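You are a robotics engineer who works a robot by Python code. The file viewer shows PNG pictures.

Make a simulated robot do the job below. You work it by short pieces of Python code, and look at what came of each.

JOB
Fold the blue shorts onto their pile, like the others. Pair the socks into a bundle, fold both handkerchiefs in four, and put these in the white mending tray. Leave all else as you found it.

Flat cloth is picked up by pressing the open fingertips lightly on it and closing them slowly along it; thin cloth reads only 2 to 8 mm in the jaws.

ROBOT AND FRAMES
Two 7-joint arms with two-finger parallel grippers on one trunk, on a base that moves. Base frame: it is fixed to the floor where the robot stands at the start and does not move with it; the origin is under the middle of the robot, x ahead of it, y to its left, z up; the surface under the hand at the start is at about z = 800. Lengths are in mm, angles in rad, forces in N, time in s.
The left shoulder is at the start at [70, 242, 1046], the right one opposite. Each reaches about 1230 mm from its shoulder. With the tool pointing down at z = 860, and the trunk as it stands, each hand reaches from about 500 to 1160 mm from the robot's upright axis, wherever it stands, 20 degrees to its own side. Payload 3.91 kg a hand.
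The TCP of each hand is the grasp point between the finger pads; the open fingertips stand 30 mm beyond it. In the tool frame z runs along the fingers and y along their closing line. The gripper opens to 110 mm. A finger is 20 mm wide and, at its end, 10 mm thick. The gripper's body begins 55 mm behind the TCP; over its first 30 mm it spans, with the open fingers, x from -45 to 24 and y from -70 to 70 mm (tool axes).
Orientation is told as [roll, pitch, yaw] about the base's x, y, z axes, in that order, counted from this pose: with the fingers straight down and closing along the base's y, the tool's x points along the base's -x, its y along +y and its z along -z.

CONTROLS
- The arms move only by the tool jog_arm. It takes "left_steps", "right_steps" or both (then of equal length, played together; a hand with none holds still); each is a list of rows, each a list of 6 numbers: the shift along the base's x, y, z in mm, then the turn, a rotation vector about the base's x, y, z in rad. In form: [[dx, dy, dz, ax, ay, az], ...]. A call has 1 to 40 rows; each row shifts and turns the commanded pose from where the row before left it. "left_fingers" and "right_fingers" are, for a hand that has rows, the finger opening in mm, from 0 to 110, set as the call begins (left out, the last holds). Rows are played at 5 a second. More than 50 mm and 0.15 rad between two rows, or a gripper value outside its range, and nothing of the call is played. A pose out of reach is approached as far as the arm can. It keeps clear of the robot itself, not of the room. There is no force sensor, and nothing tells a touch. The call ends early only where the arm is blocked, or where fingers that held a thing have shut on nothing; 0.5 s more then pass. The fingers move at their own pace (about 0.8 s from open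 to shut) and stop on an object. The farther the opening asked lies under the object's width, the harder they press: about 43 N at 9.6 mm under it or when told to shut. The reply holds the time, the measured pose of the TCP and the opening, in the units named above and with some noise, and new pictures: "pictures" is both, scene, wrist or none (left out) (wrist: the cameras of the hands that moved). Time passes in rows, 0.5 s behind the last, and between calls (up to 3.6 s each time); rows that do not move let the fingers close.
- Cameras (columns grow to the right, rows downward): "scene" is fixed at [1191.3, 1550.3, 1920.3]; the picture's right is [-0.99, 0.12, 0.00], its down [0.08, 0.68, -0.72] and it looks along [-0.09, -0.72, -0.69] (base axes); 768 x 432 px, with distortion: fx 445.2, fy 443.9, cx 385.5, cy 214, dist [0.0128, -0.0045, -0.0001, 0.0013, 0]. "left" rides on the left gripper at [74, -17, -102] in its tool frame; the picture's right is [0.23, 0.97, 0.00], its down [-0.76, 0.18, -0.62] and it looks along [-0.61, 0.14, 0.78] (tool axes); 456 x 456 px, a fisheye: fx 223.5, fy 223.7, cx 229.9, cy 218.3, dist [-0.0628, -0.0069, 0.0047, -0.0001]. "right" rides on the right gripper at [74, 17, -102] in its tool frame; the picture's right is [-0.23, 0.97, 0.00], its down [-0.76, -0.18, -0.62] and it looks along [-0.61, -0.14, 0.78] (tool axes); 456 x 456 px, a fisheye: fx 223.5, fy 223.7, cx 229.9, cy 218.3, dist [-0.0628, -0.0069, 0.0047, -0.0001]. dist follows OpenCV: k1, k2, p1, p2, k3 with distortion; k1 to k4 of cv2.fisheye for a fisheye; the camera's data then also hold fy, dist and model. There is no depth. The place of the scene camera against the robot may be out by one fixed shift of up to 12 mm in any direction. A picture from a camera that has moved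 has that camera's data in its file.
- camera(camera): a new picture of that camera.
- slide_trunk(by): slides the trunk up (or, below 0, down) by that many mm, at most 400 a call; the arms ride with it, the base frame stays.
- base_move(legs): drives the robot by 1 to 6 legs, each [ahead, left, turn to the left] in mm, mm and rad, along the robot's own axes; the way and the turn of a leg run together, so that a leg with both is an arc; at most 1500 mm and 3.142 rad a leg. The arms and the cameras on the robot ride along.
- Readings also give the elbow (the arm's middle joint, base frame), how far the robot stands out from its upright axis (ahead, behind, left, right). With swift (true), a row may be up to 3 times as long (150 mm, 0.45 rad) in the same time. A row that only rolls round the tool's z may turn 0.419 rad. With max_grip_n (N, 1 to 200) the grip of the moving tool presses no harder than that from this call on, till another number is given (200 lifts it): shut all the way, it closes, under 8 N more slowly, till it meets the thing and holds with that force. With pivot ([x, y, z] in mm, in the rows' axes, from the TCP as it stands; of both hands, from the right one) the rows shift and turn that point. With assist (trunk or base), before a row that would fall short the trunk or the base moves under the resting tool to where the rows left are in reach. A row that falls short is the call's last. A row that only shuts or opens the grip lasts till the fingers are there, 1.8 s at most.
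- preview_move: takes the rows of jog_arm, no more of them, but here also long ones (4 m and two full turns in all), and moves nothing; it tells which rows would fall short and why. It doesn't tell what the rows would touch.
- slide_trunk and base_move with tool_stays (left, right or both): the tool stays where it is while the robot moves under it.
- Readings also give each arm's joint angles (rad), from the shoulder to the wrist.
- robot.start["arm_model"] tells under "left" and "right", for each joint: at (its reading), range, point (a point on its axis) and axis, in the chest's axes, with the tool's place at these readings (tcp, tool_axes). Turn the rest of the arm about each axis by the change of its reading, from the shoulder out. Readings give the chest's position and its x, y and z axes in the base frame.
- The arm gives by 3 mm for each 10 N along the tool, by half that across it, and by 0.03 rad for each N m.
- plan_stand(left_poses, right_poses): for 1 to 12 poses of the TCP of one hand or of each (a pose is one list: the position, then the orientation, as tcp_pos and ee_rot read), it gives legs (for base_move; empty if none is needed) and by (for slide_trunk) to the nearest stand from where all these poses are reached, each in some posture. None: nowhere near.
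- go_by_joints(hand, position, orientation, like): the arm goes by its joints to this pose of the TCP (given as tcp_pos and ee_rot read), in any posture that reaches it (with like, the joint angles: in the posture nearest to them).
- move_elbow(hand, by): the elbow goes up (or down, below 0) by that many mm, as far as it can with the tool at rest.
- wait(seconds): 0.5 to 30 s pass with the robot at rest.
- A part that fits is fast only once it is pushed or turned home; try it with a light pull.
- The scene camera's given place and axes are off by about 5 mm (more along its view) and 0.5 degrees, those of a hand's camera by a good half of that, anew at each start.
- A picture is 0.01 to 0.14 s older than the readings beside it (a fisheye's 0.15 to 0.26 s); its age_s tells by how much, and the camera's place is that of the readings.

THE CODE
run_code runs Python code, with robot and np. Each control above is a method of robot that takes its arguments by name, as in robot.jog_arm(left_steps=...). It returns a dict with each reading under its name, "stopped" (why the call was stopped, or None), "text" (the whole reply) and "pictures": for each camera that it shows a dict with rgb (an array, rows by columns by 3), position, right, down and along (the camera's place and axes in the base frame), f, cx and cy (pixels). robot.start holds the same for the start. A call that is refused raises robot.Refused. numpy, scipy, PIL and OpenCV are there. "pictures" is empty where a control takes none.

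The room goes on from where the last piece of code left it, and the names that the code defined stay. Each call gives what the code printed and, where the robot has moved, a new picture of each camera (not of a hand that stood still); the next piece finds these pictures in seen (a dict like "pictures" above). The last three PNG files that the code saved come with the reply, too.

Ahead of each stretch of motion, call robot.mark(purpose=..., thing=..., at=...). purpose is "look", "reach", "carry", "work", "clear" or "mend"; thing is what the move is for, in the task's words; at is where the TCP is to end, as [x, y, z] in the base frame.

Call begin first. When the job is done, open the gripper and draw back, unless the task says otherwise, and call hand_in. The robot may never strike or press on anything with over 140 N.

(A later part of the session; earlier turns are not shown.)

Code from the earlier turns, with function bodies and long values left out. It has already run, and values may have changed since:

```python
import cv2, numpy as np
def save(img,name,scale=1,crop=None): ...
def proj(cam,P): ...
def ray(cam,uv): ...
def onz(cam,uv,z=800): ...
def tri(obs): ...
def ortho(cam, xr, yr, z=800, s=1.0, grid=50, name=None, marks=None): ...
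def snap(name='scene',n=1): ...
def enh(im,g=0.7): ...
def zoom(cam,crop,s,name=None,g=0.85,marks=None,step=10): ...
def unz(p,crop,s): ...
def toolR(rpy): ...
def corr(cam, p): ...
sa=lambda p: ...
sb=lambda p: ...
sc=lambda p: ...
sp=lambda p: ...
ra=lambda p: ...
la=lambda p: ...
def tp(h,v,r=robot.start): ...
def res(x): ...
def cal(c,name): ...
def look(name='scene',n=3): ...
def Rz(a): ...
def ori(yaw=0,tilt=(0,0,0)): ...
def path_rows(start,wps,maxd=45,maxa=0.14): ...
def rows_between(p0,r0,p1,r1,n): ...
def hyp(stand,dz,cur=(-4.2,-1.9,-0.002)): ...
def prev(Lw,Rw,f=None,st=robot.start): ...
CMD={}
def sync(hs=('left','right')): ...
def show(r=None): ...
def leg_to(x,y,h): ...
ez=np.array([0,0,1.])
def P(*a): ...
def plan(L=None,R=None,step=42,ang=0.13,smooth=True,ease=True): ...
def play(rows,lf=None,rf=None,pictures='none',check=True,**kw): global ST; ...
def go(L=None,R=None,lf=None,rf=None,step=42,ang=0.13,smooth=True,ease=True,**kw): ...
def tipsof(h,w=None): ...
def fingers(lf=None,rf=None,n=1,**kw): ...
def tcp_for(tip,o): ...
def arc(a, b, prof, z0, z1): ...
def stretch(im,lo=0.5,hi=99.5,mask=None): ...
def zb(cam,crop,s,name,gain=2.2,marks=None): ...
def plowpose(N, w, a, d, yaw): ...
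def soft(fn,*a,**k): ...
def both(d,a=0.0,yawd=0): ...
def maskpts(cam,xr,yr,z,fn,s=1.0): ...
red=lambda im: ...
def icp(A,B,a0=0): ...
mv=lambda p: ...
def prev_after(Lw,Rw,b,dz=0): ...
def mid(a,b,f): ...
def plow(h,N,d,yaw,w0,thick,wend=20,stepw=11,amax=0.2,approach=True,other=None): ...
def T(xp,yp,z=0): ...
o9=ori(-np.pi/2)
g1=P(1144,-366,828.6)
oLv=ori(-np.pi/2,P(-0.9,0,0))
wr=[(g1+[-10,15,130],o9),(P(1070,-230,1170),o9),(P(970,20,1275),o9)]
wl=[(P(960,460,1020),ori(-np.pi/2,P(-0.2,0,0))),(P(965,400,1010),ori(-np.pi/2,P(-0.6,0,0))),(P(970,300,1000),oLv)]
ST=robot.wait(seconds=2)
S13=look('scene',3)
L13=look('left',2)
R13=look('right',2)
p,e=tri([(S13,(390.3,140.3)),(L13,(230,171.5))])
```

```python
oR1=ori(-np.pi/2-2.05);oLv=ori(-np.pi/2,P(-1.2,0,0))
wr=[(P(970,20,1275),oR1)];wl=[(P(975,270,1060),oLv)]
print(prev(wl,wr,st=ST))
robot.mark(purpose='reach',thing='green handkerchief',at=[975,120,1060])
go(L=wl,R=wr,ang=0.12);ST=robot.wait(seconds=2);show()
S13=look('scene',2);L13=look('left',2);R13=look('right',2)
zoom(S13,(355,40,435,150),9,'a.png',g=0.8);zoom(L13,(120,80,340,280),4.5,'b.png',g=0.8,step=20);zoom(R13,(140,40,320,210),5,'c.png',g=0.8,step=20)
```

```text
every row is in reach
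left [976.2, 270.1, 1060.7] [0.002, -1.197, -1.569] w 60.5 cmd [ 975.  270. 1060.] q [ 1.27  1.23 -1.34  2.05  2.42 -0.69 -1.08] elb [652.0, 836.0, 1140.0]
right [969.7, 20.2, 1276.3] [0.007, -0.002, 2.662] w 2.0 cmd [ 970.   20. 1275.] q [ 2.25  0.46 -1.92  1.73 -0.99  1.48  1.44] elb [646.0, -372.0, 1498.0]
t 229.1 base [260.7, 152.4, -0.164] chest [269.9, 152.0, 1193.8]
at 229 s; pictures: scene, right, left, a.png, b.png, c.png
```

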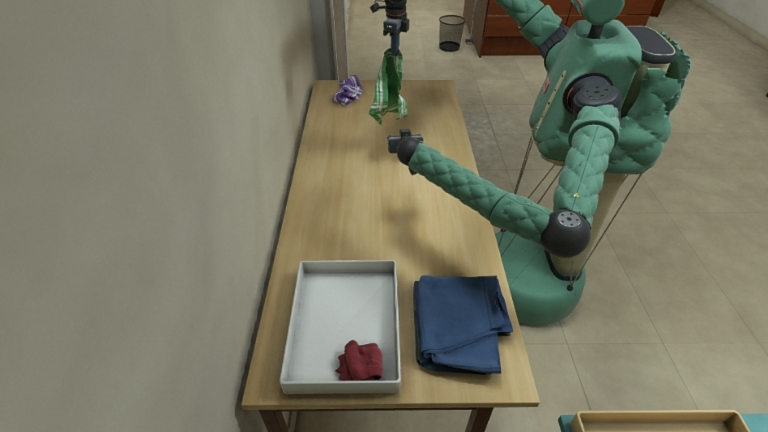

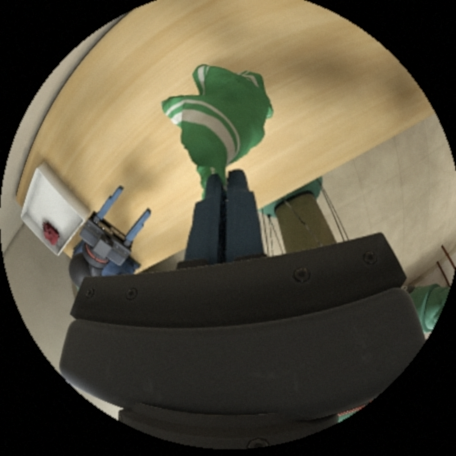

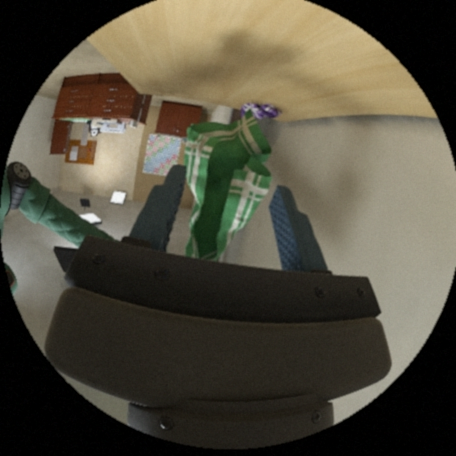

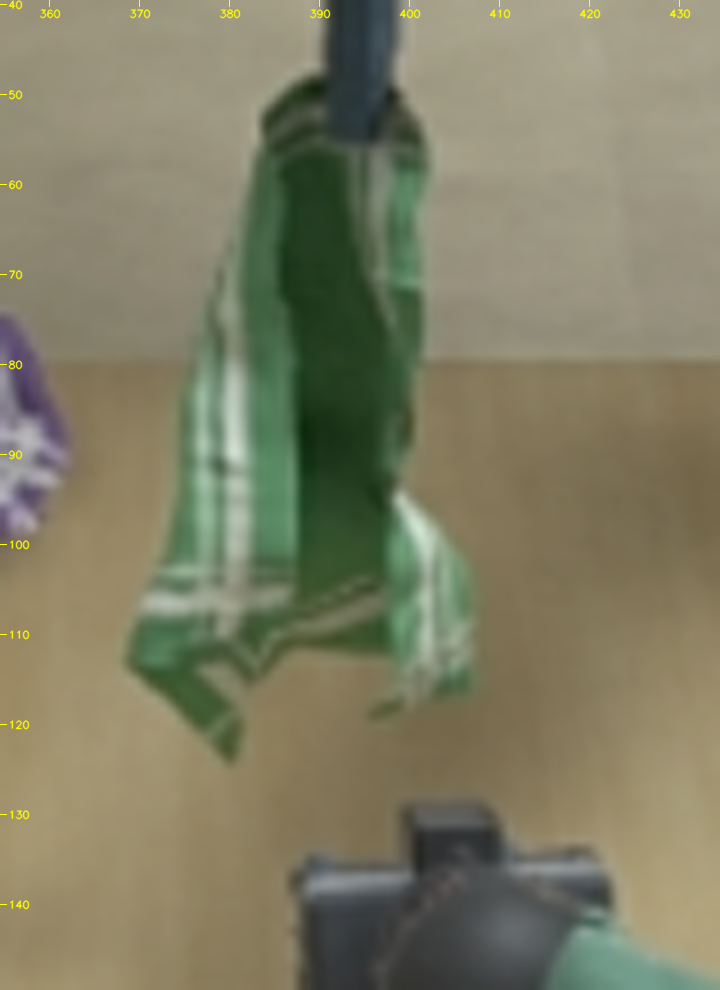

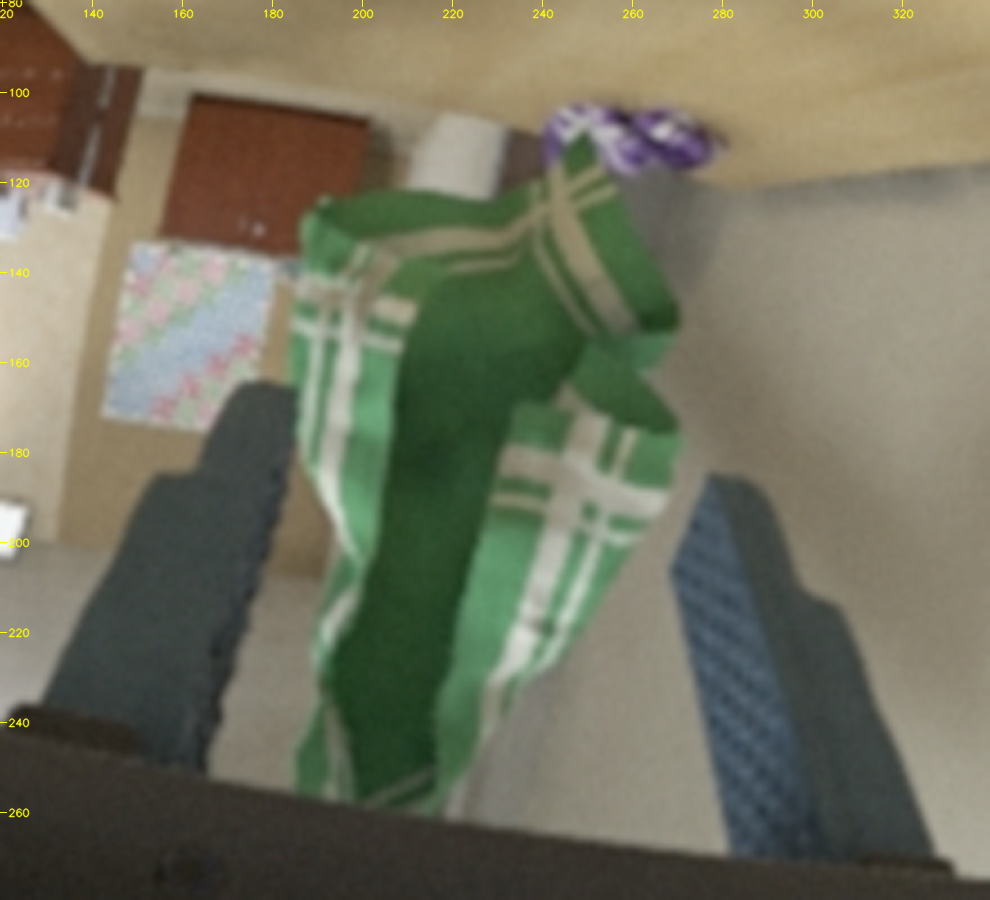

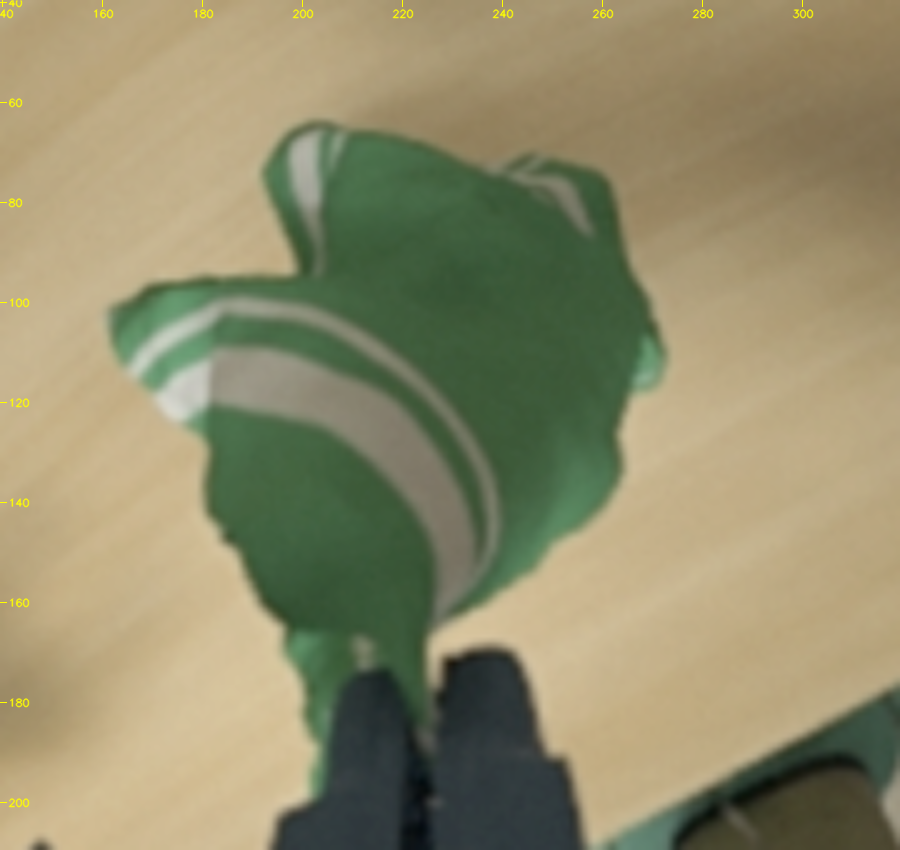

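```python
S13=look('scene',3);L13=look('left',3)
cS=(362,88,416,130);cL=(175,100,285,225)
zoom(S13,cS,20,'a.png',g=0.8,step=2);zoom(L13,cL,8,'b.png',g=0.8,step=10)
for n,a,b in [('c2 cross',(380,106),(249,185)),('c2 edge thick',(386.5,105.5),(231,181)),('c2 tip',(386.5,109),(233,169)),('c2 lobe',(370.5,106.5),(267,192)),('c4 cross',(402.5,112),(197,144)),('c4 tip',(396,119),(212,141)),('c3',(380.3,124.5),(249,110))]:
    print(n,tri([(S13,a),(L13,b)]))
```

```text
c2 cross (array([1026.391,   56.61 , 1068.362]), [array([ 0.1, -0.1]), array([ 0.3, -0.1])])
c2 edge thick (array([ 999.927,   54.005, 1067.828]), [array([ 0.5, -0.2]), array([ 1.4, -0.2])])
c2 tip (array([ 999.383,   48.307, 1049.596]), [array([ 0.4, -0.2]), array([ 1.2, -0.2])])
c2 lobe (array([1059.572,   57.862, 1071.399]), [array([ 0.8, -0.6]), array([ 2.3, -0.6])])
c4 cross (array([ 935.674,   33.145, 1022.578]), [array([ 0.2, -0. ]), array([0.5, 0. ])])
c4 tip (array([ 961.7  ,   64.529, 1013.643]), [array([ 1.2, -0.3]), array([ 3.2, -0.2])])
c3 (array([1014.23 ,  -31.916,  933.557]), [array([ 0.5, -0.4]), array([ 1.3, -0.4])])
at 229 s; pictures: a.png, b.png
```

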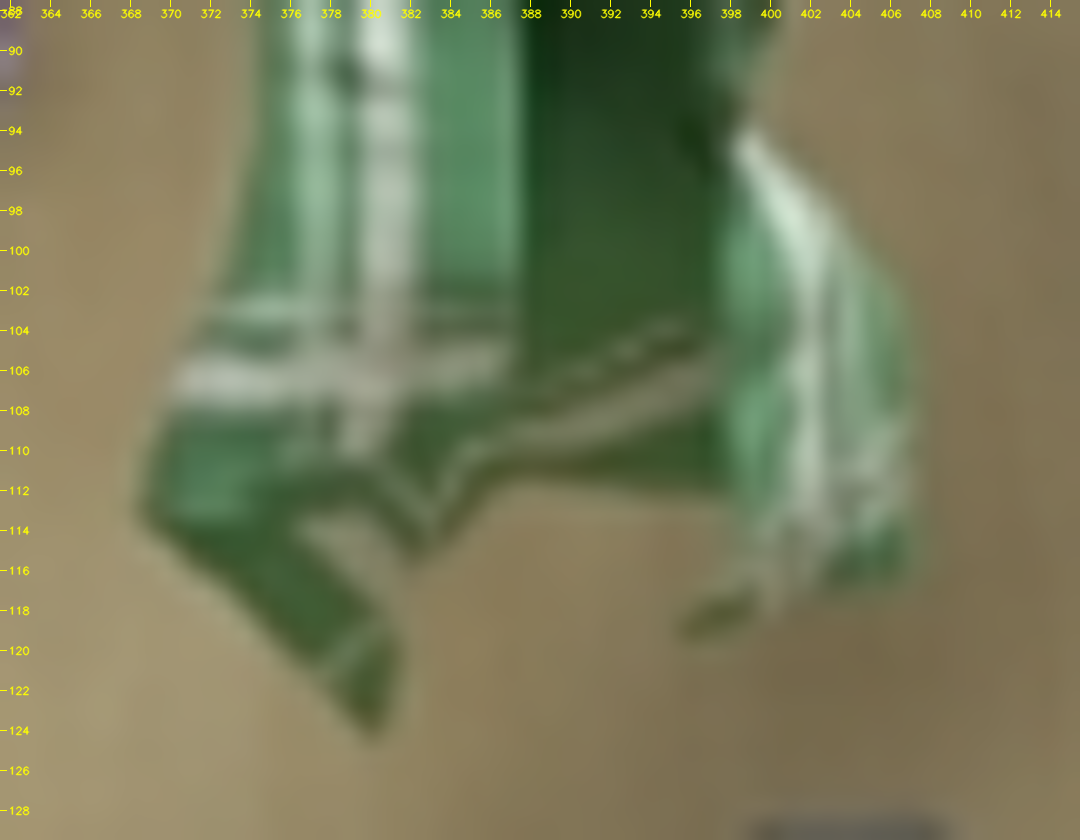

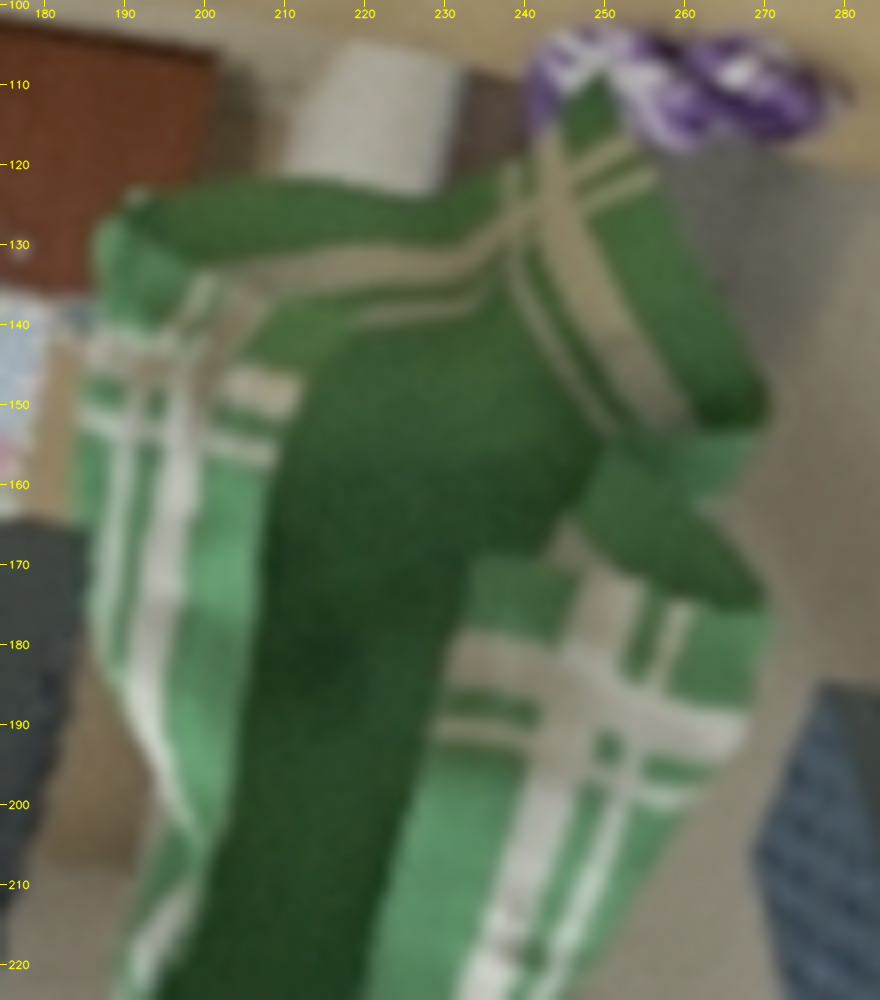

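```python
def side_ori(az,tilt):
    # tool comes from direction az (rad), camera below
    return ori(az-np.pi, -tilt*(Rz(az-np.pi/2)@[1,0,0]))
az=np.radians(70);oG=side_ori(az,1.45);dG=oG.apply([0,0,-1.]);print(dG)
c4=P(949,52,1020)
wl=[(P(985,190,1040),side_ori(np.radians(76),1.38)),(c4-62*dG,oG)]
print(prev(wl+[(c4,oG)],None,st=ST))
go(L=wl,lf=56,step=30);show()
S14=look('scene',2);L14=look('left',2)
zoom(S14,(362,80,436,160),12,'a.png',g=0.8,step=5,marks=proj(S14,np.array([c4])));zoom(L14,(130,60,350,280),4.5,'b.png',g=0.8,step=10,marks=proj(L14,np.array([c4,c4+30*dG])))
```

```text
[-0.34  -0.933 -0.121]
every row is in reach
left [971.6, 110.3, 1028.6] [-0.012, -1.45, -1.904] w 56.4 cmd [ 970.1  109.8 1027.5] q [ 0.99  0.85 -1.08  1.87  2.52 -0.89 -1.29] elb [754.0, 705.0, 1001.0]
right [969.5, 20.7, 1276.4] [0.007, 0.0, 2.662] w 2.0 cmd [ 970.   20. 1275.] q [ 2.25  0.46 -1.92  1.73 -0.99  1.48  1.45] elb [647.0, -371.0, 1499.0]
t 230.9 base [260.7, 152.4, -0.164] chest [270.7, 150.6, 1194.4]
at 231 s; pictures: scene, left, a.png, b.png
```

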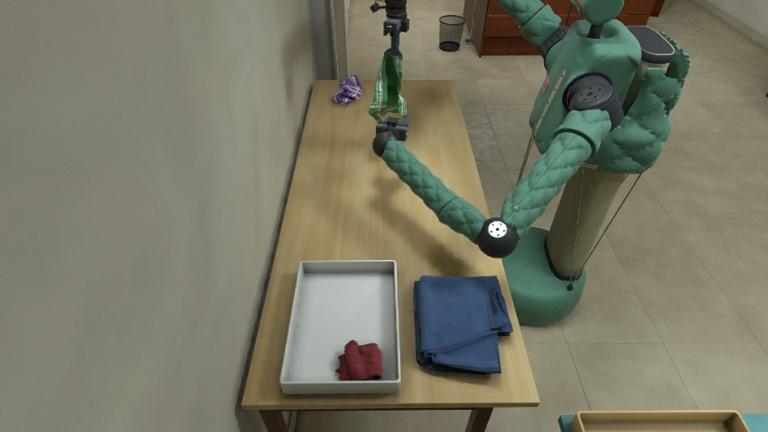

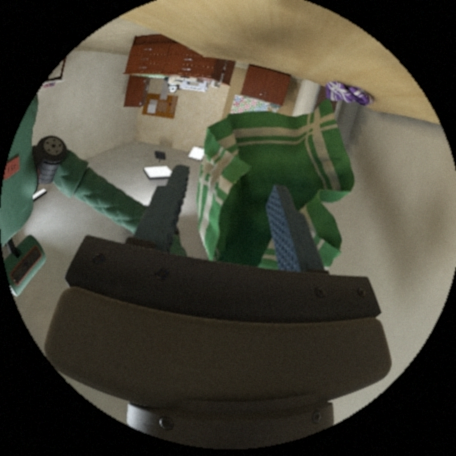

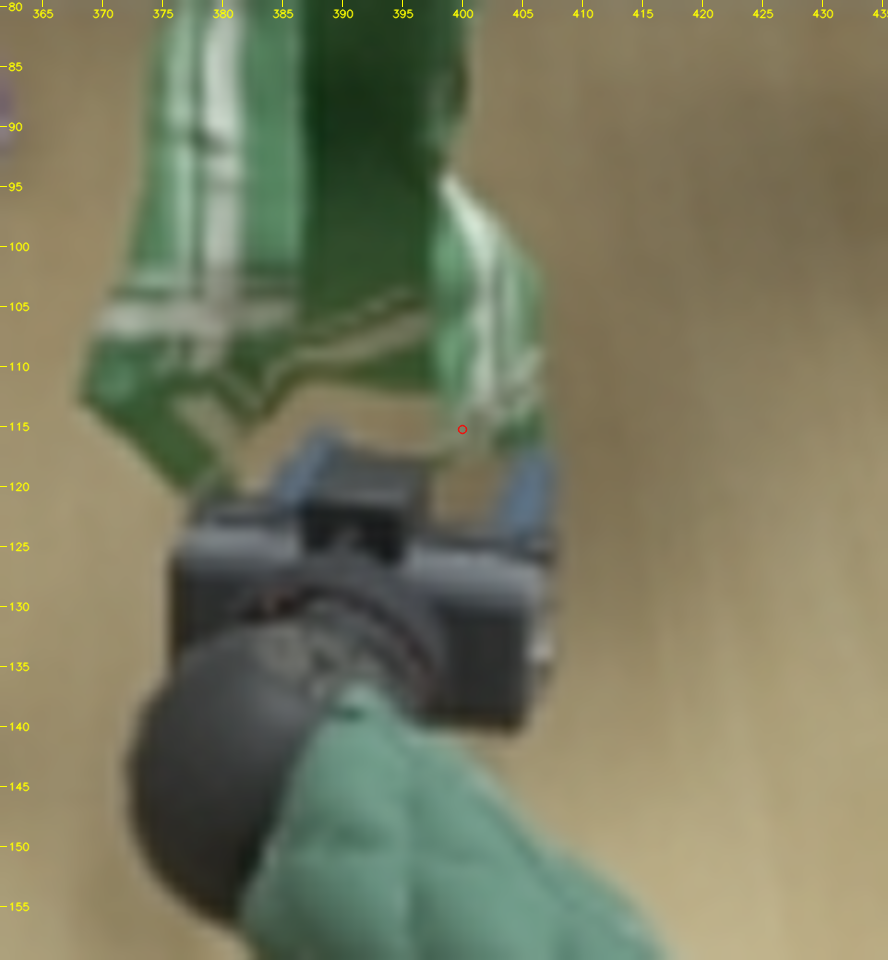

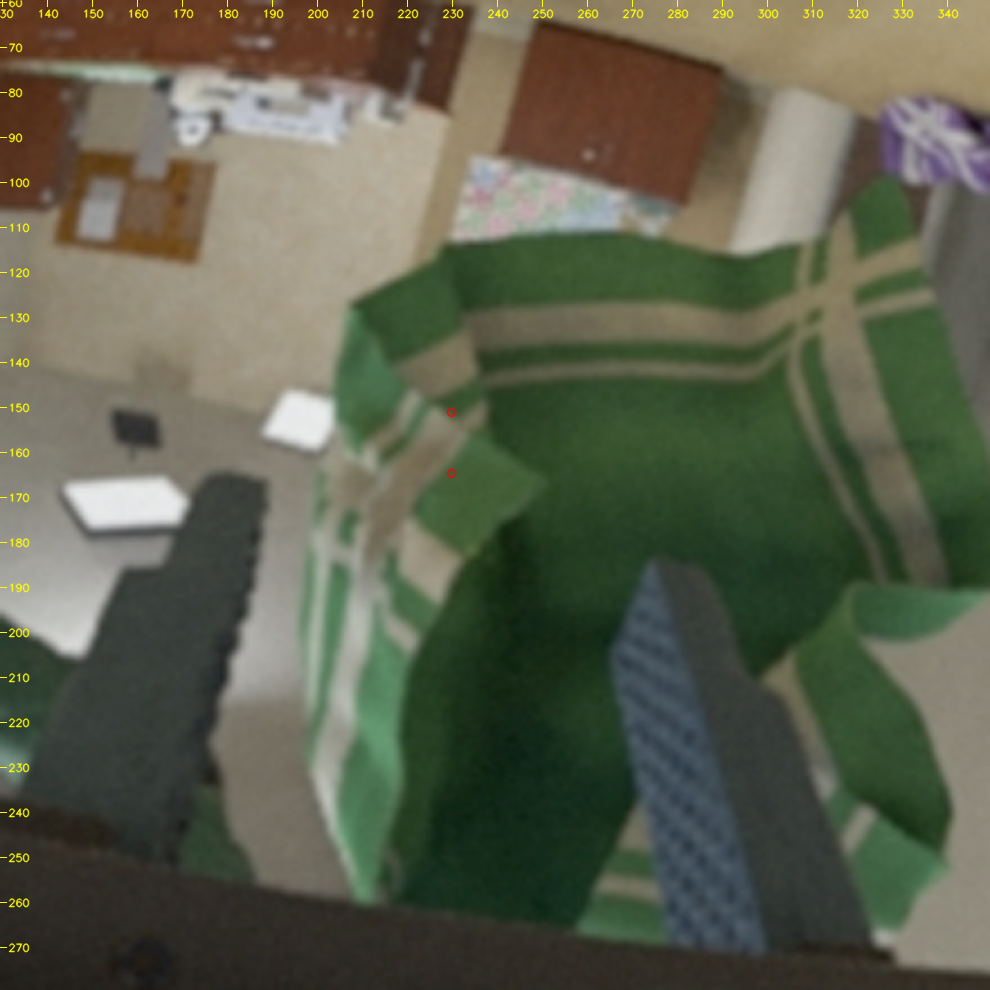

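```python
Lp,Lo=np.array(ST['left_tcp_pos']),toolR(ST['left_ee_rot'])
for n,a,b,c in [('cross',(402,113),(198,145),(214,174)),('edge thick',(399,116.5),(211,149),(229,188)),('edge thin',(398.5,113),(209,156),(221,201)),('tip',(395.5,119.5),(219,139),(250,167)),('bottom thick',(401,117),(206,135),(229,153))]:
    p,e=tri([(S13,a),(L13,b),(L14,c)]);print(n,p,np.round(Lo.T@(p-Lp),1),e)
```

```text
cross [ 939.492   53.875 1028.278] [ -7.4 -11.1  63.5] [array([0.6, 0.5]), array([0.4, 2.8]), array([ 1.8, -2.9])]
edge thick [ 957.729   75.3   1028.306] [-4.2 -1.2 37.4] [array([-0.3,  0.2]), array([-0.6,  1. ]), array([-0.6, -1.5])]
edge thin [ 956.803   72.647 1040.365] [-16.5  -1.2  38.7] [array([0.4, 0.5]), array([-1. ,  2.1]), array([ 3.7, -1.5])]
tip [ 967.39    66.616 1011.209] [12.1 10.8 44.3] [array([0.3, 0.1]), array([0.5, 0.9]), array([ 0.4, -1.3])]
bottom thick [ 945.552   50.205 1009.614] [11.  -4.2 67.2] [array([-0.3,  0.3]), array([-0.9,  1.7]), array([ 0.4, -2.1])]
at 231 s; pictures: none, as the robot has not moved
```

```python
tgt=CMD['left'][0]+Lo@np.array([-2,-4,42.])
go(L=[(tgt,oG)],step=14)
soft(fingers,0,None);show()
S14=look('scene',1);L14=look('left',1)
zoom(L14,(130,60,350,280),4.5,'b.png',g=0.8,step=10)
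```

```text
left [953.7, 72.1, 1024.8] [-0.035, -1.454, -1.881] w 1.7 cmd [ 952.1   71.7 1024.4] q [ 1.    0.8  -1.11  1.9   2.48 -0.82 -1.26] elb [767.0, 685.0, 995.0]
right [969.7, 20.2, 1276.3] [0.007, -0.002, 2.662] w 2.0 cmd [ 970.   20. 1275.] q [ 2.25  0.46 -1.92  1.73 -0.99  1.48  1.45] elb [647.0, -371.0, 1499.0]
t 233.3 base [260.7, 152.4, -0.164] chest [270.8, 150.4, 1194.7]
at 233 s; pictures: scene, left, b.png
```

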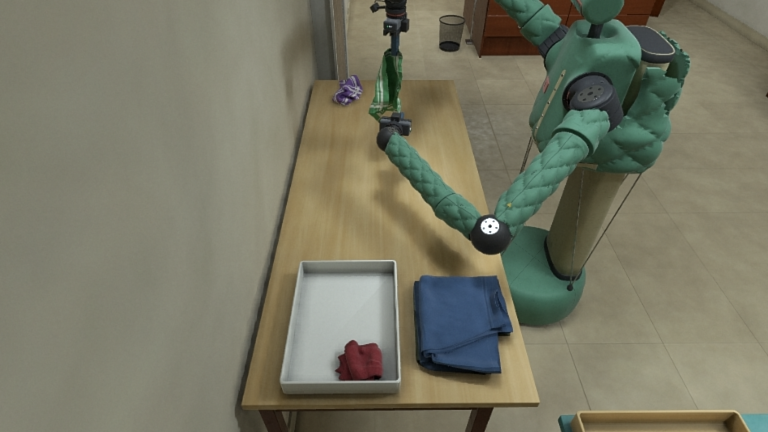

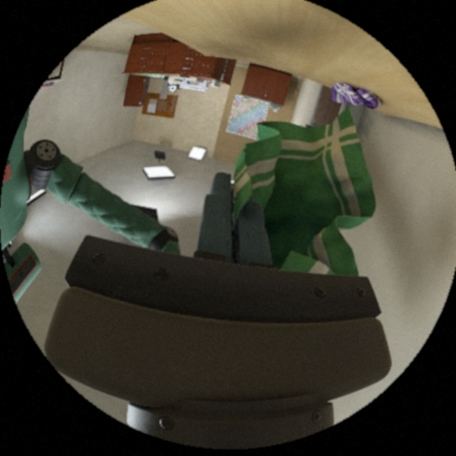

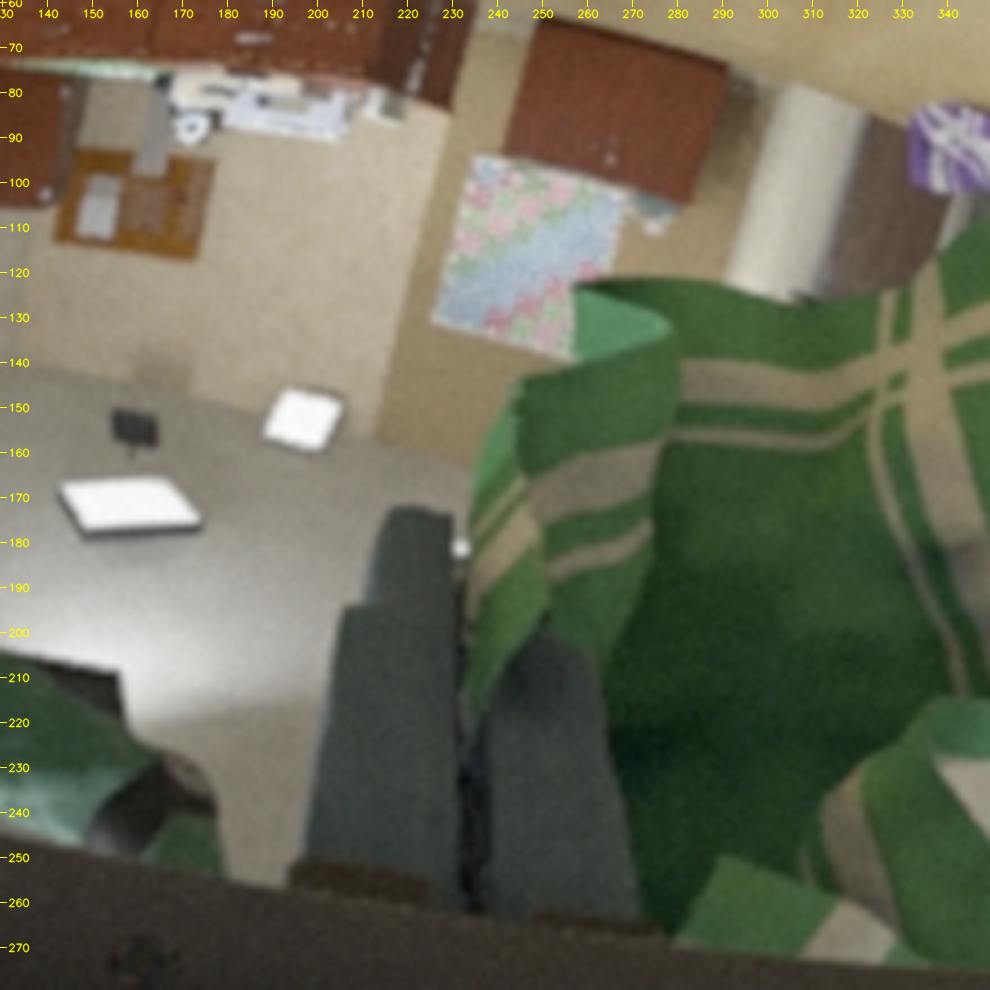

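```python
def pair(rt,phi,eps,d,yawR):
    phi=np.radians(phi);eps=np.radians(eps)
    lt=np.array(rt,float)+d*P(np.cos(eps)*np.cos(phi),np.cos(eps)*np.sin(phi),np.sin(eps))
    oL=side_ori(phi,-eps);oR=ori(yawR)
    return (tcp_for(lt,oL),oL),(tcp_for(rt,oR),oR)
W=[pair((1000,70,1230),92,-58,218,2.35),pair((1070,160,1170),125,-27,220,1.75),pair((1140,235,1105),153,0,224,1.15)]
W2=pair((1040,40,850),153,0,224,1.15)
print(prev([w[0] for w in W]+[W2[0]],[w[1] for w in W]+[W2[1]],st=ST))
```

```text
every row is in reach
at 234 s; pictures: scene
```

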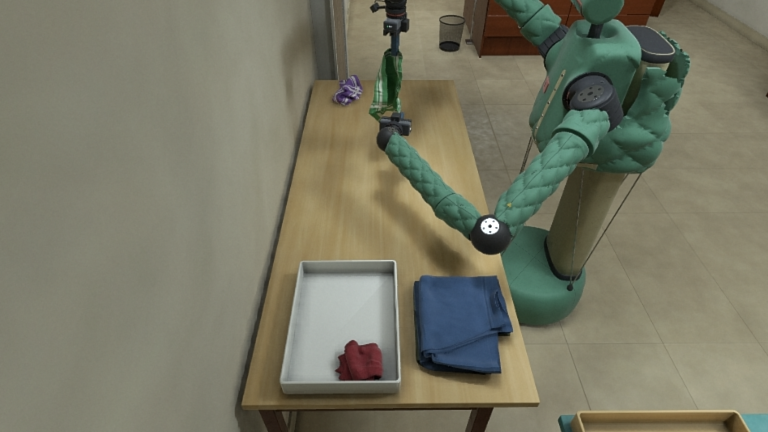

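```python
robot.mark(purpose='work',thing='green handkerchief',at=W[-1][1][0].tolist())
go(L=[w[0] for w in W],R=[w[1] for w in W],step=30,ang=0.11);ST=robot.wait(seconds=1);show()
S14=look('scene',1);L14=look('left',1);R14=look('right',1)
zoom(S14,(310,100,450,230),8,'a.png',g=0.8);zoom(L14,(60,0,400,280),3,'b.png',g=0.8,step=20);zoom(R14,(60,0,400,280),3,'c.png',g=0.8,step=20)
```

```text
left [941.9, 337.4, 1135.4] [0.002, 0.002, -0.473] w 1.7 cmd [ 940.4  336.7 1135. ] q [ 1.76  1.07 -1.5   2.11  1.76 -1.72  0.74] elb [724.0, 783.0, 1252.0]
right [1140.1, 235.0, 1135.5] [0.002, 0.003, 1.157] w 2.0 cmd [1140.  235. 1135.] q [ 2.1  -0.09 -2.17  1.16 -0.8   1.28  2.78] elb [768.0, -98.0, 1450.0]
t 240.0 base [260.7, 152.4, -0.164] chest [271.7, 154.0, 1194.9]
at 240 s; pictures: scene, right, left, a.png, b.png, c.png
```

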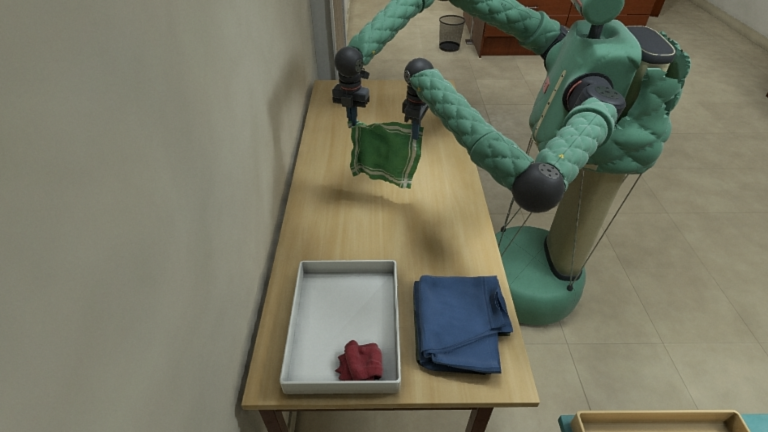

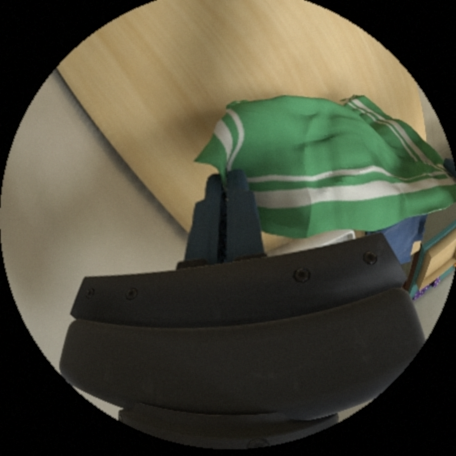

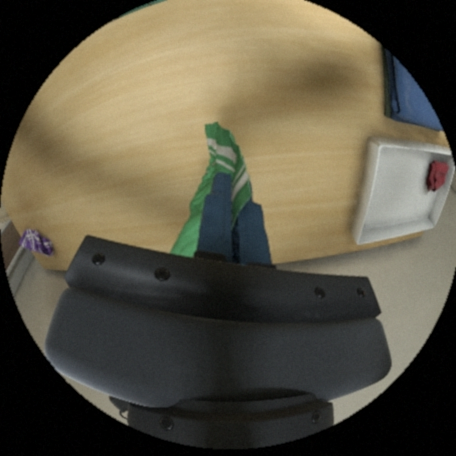

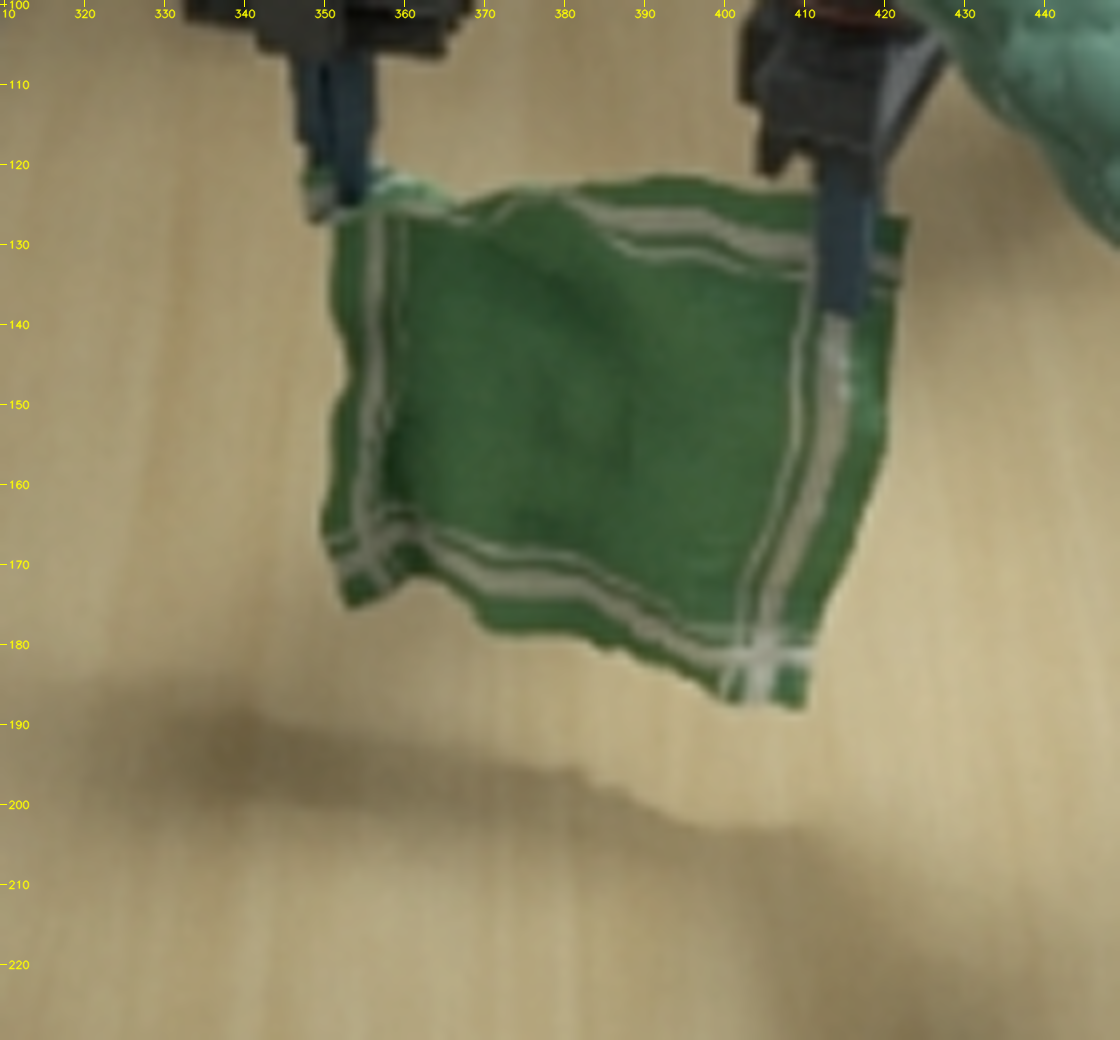

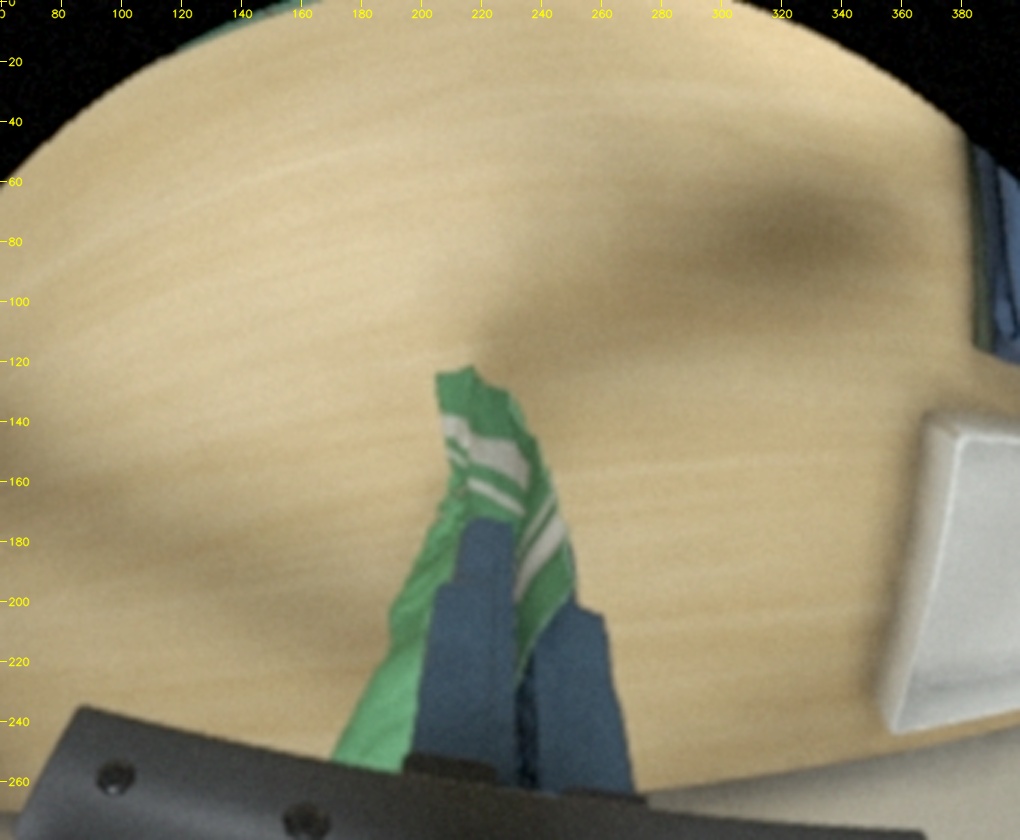

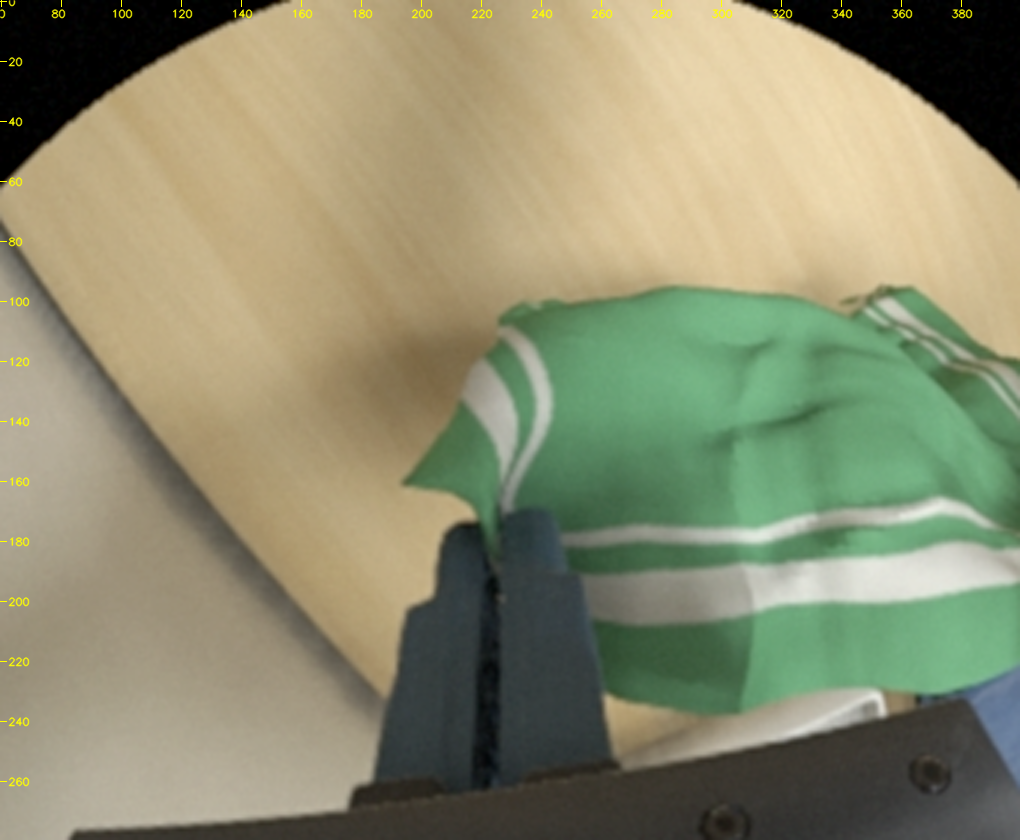

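```python
e_=P(np.cos(np.radians(153)),np.sin(np.radians(153)),0);u_=np.cross(ez,e_);print(u_)
rt0=tp('right',(0,0,30),ST)
def onplane(cam,uv,p0,n):
    d=ray(cam,uv)[0];return cam['position']+d*((p0-cam['position'])@n)/(d@n)
for n,uv in dict(tl=(423,126.5),bl=(410,188),br=(352.5,175.5)).items():
    q=onplane(S14,uv,rt0,u_);print(n,q,(q-rt0)@e_,q[2]-rt0[2])
def at(s,h,d=228): return pair(P(1140,235,0)-2*e_+s*u_+[0,0,800+h],153,0,d,1.15)
W=[at(50,240),at(160,150),at(265,85)]
print(prev([w[0] for w in W],[w[1] for w in W],st=ST))
go(L=[w[0] for w in W],R=[w[1] for w in W],step=24);show()
S14=look('scene',2);L14=look('left',2);R14=look('right',2)
ortho(S14,(750,1300),(-150,450),802,1.8,name='a.png');zoom(L14,(60,0,456,280),3,'b.png',g=0.8,step=20);zoom(R14,(60,0,456,280),3,'c.png',g=0.8,step=20)
```

```text
[-0.454 -0.891  0.   ]
tl [ 921.618  346.218 1152.   ] 245.10604638243646 46.499820150699406
bl [950.394 331.555 886.9  ] 212.80957230087725 -218.5997809068699
br [1151.281  229.198  883.051] -12.651331385714203 -222.44911009657267
every row is in reach
left [819.1, 101.7, 915.5] [0.002, 0.002, -0.475] w 1.7 cmd [818.3 101.5 915. ] q [ 1.5   0.64 -1.68  2.23  1.43 -1.49  1.28] elb [862.0, 597.0, 1159.0]
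right [1021.4, -2.5, 915.9] [0.005, -0.003, 1.15] w 2.0 cmd [1021.5   -2.   915. ] q [ 2.09  0.24 -2.45  1.73 -1.04  0.84  2.88] elb [742.0, -281.0, 1432.0]
t 244.2 base [260.7, 152.4, -0.164] chest [271.4, 149.9, 1194.0]
at 244 s; pictures: scene, right, left, a.png, b.png, c.png
```

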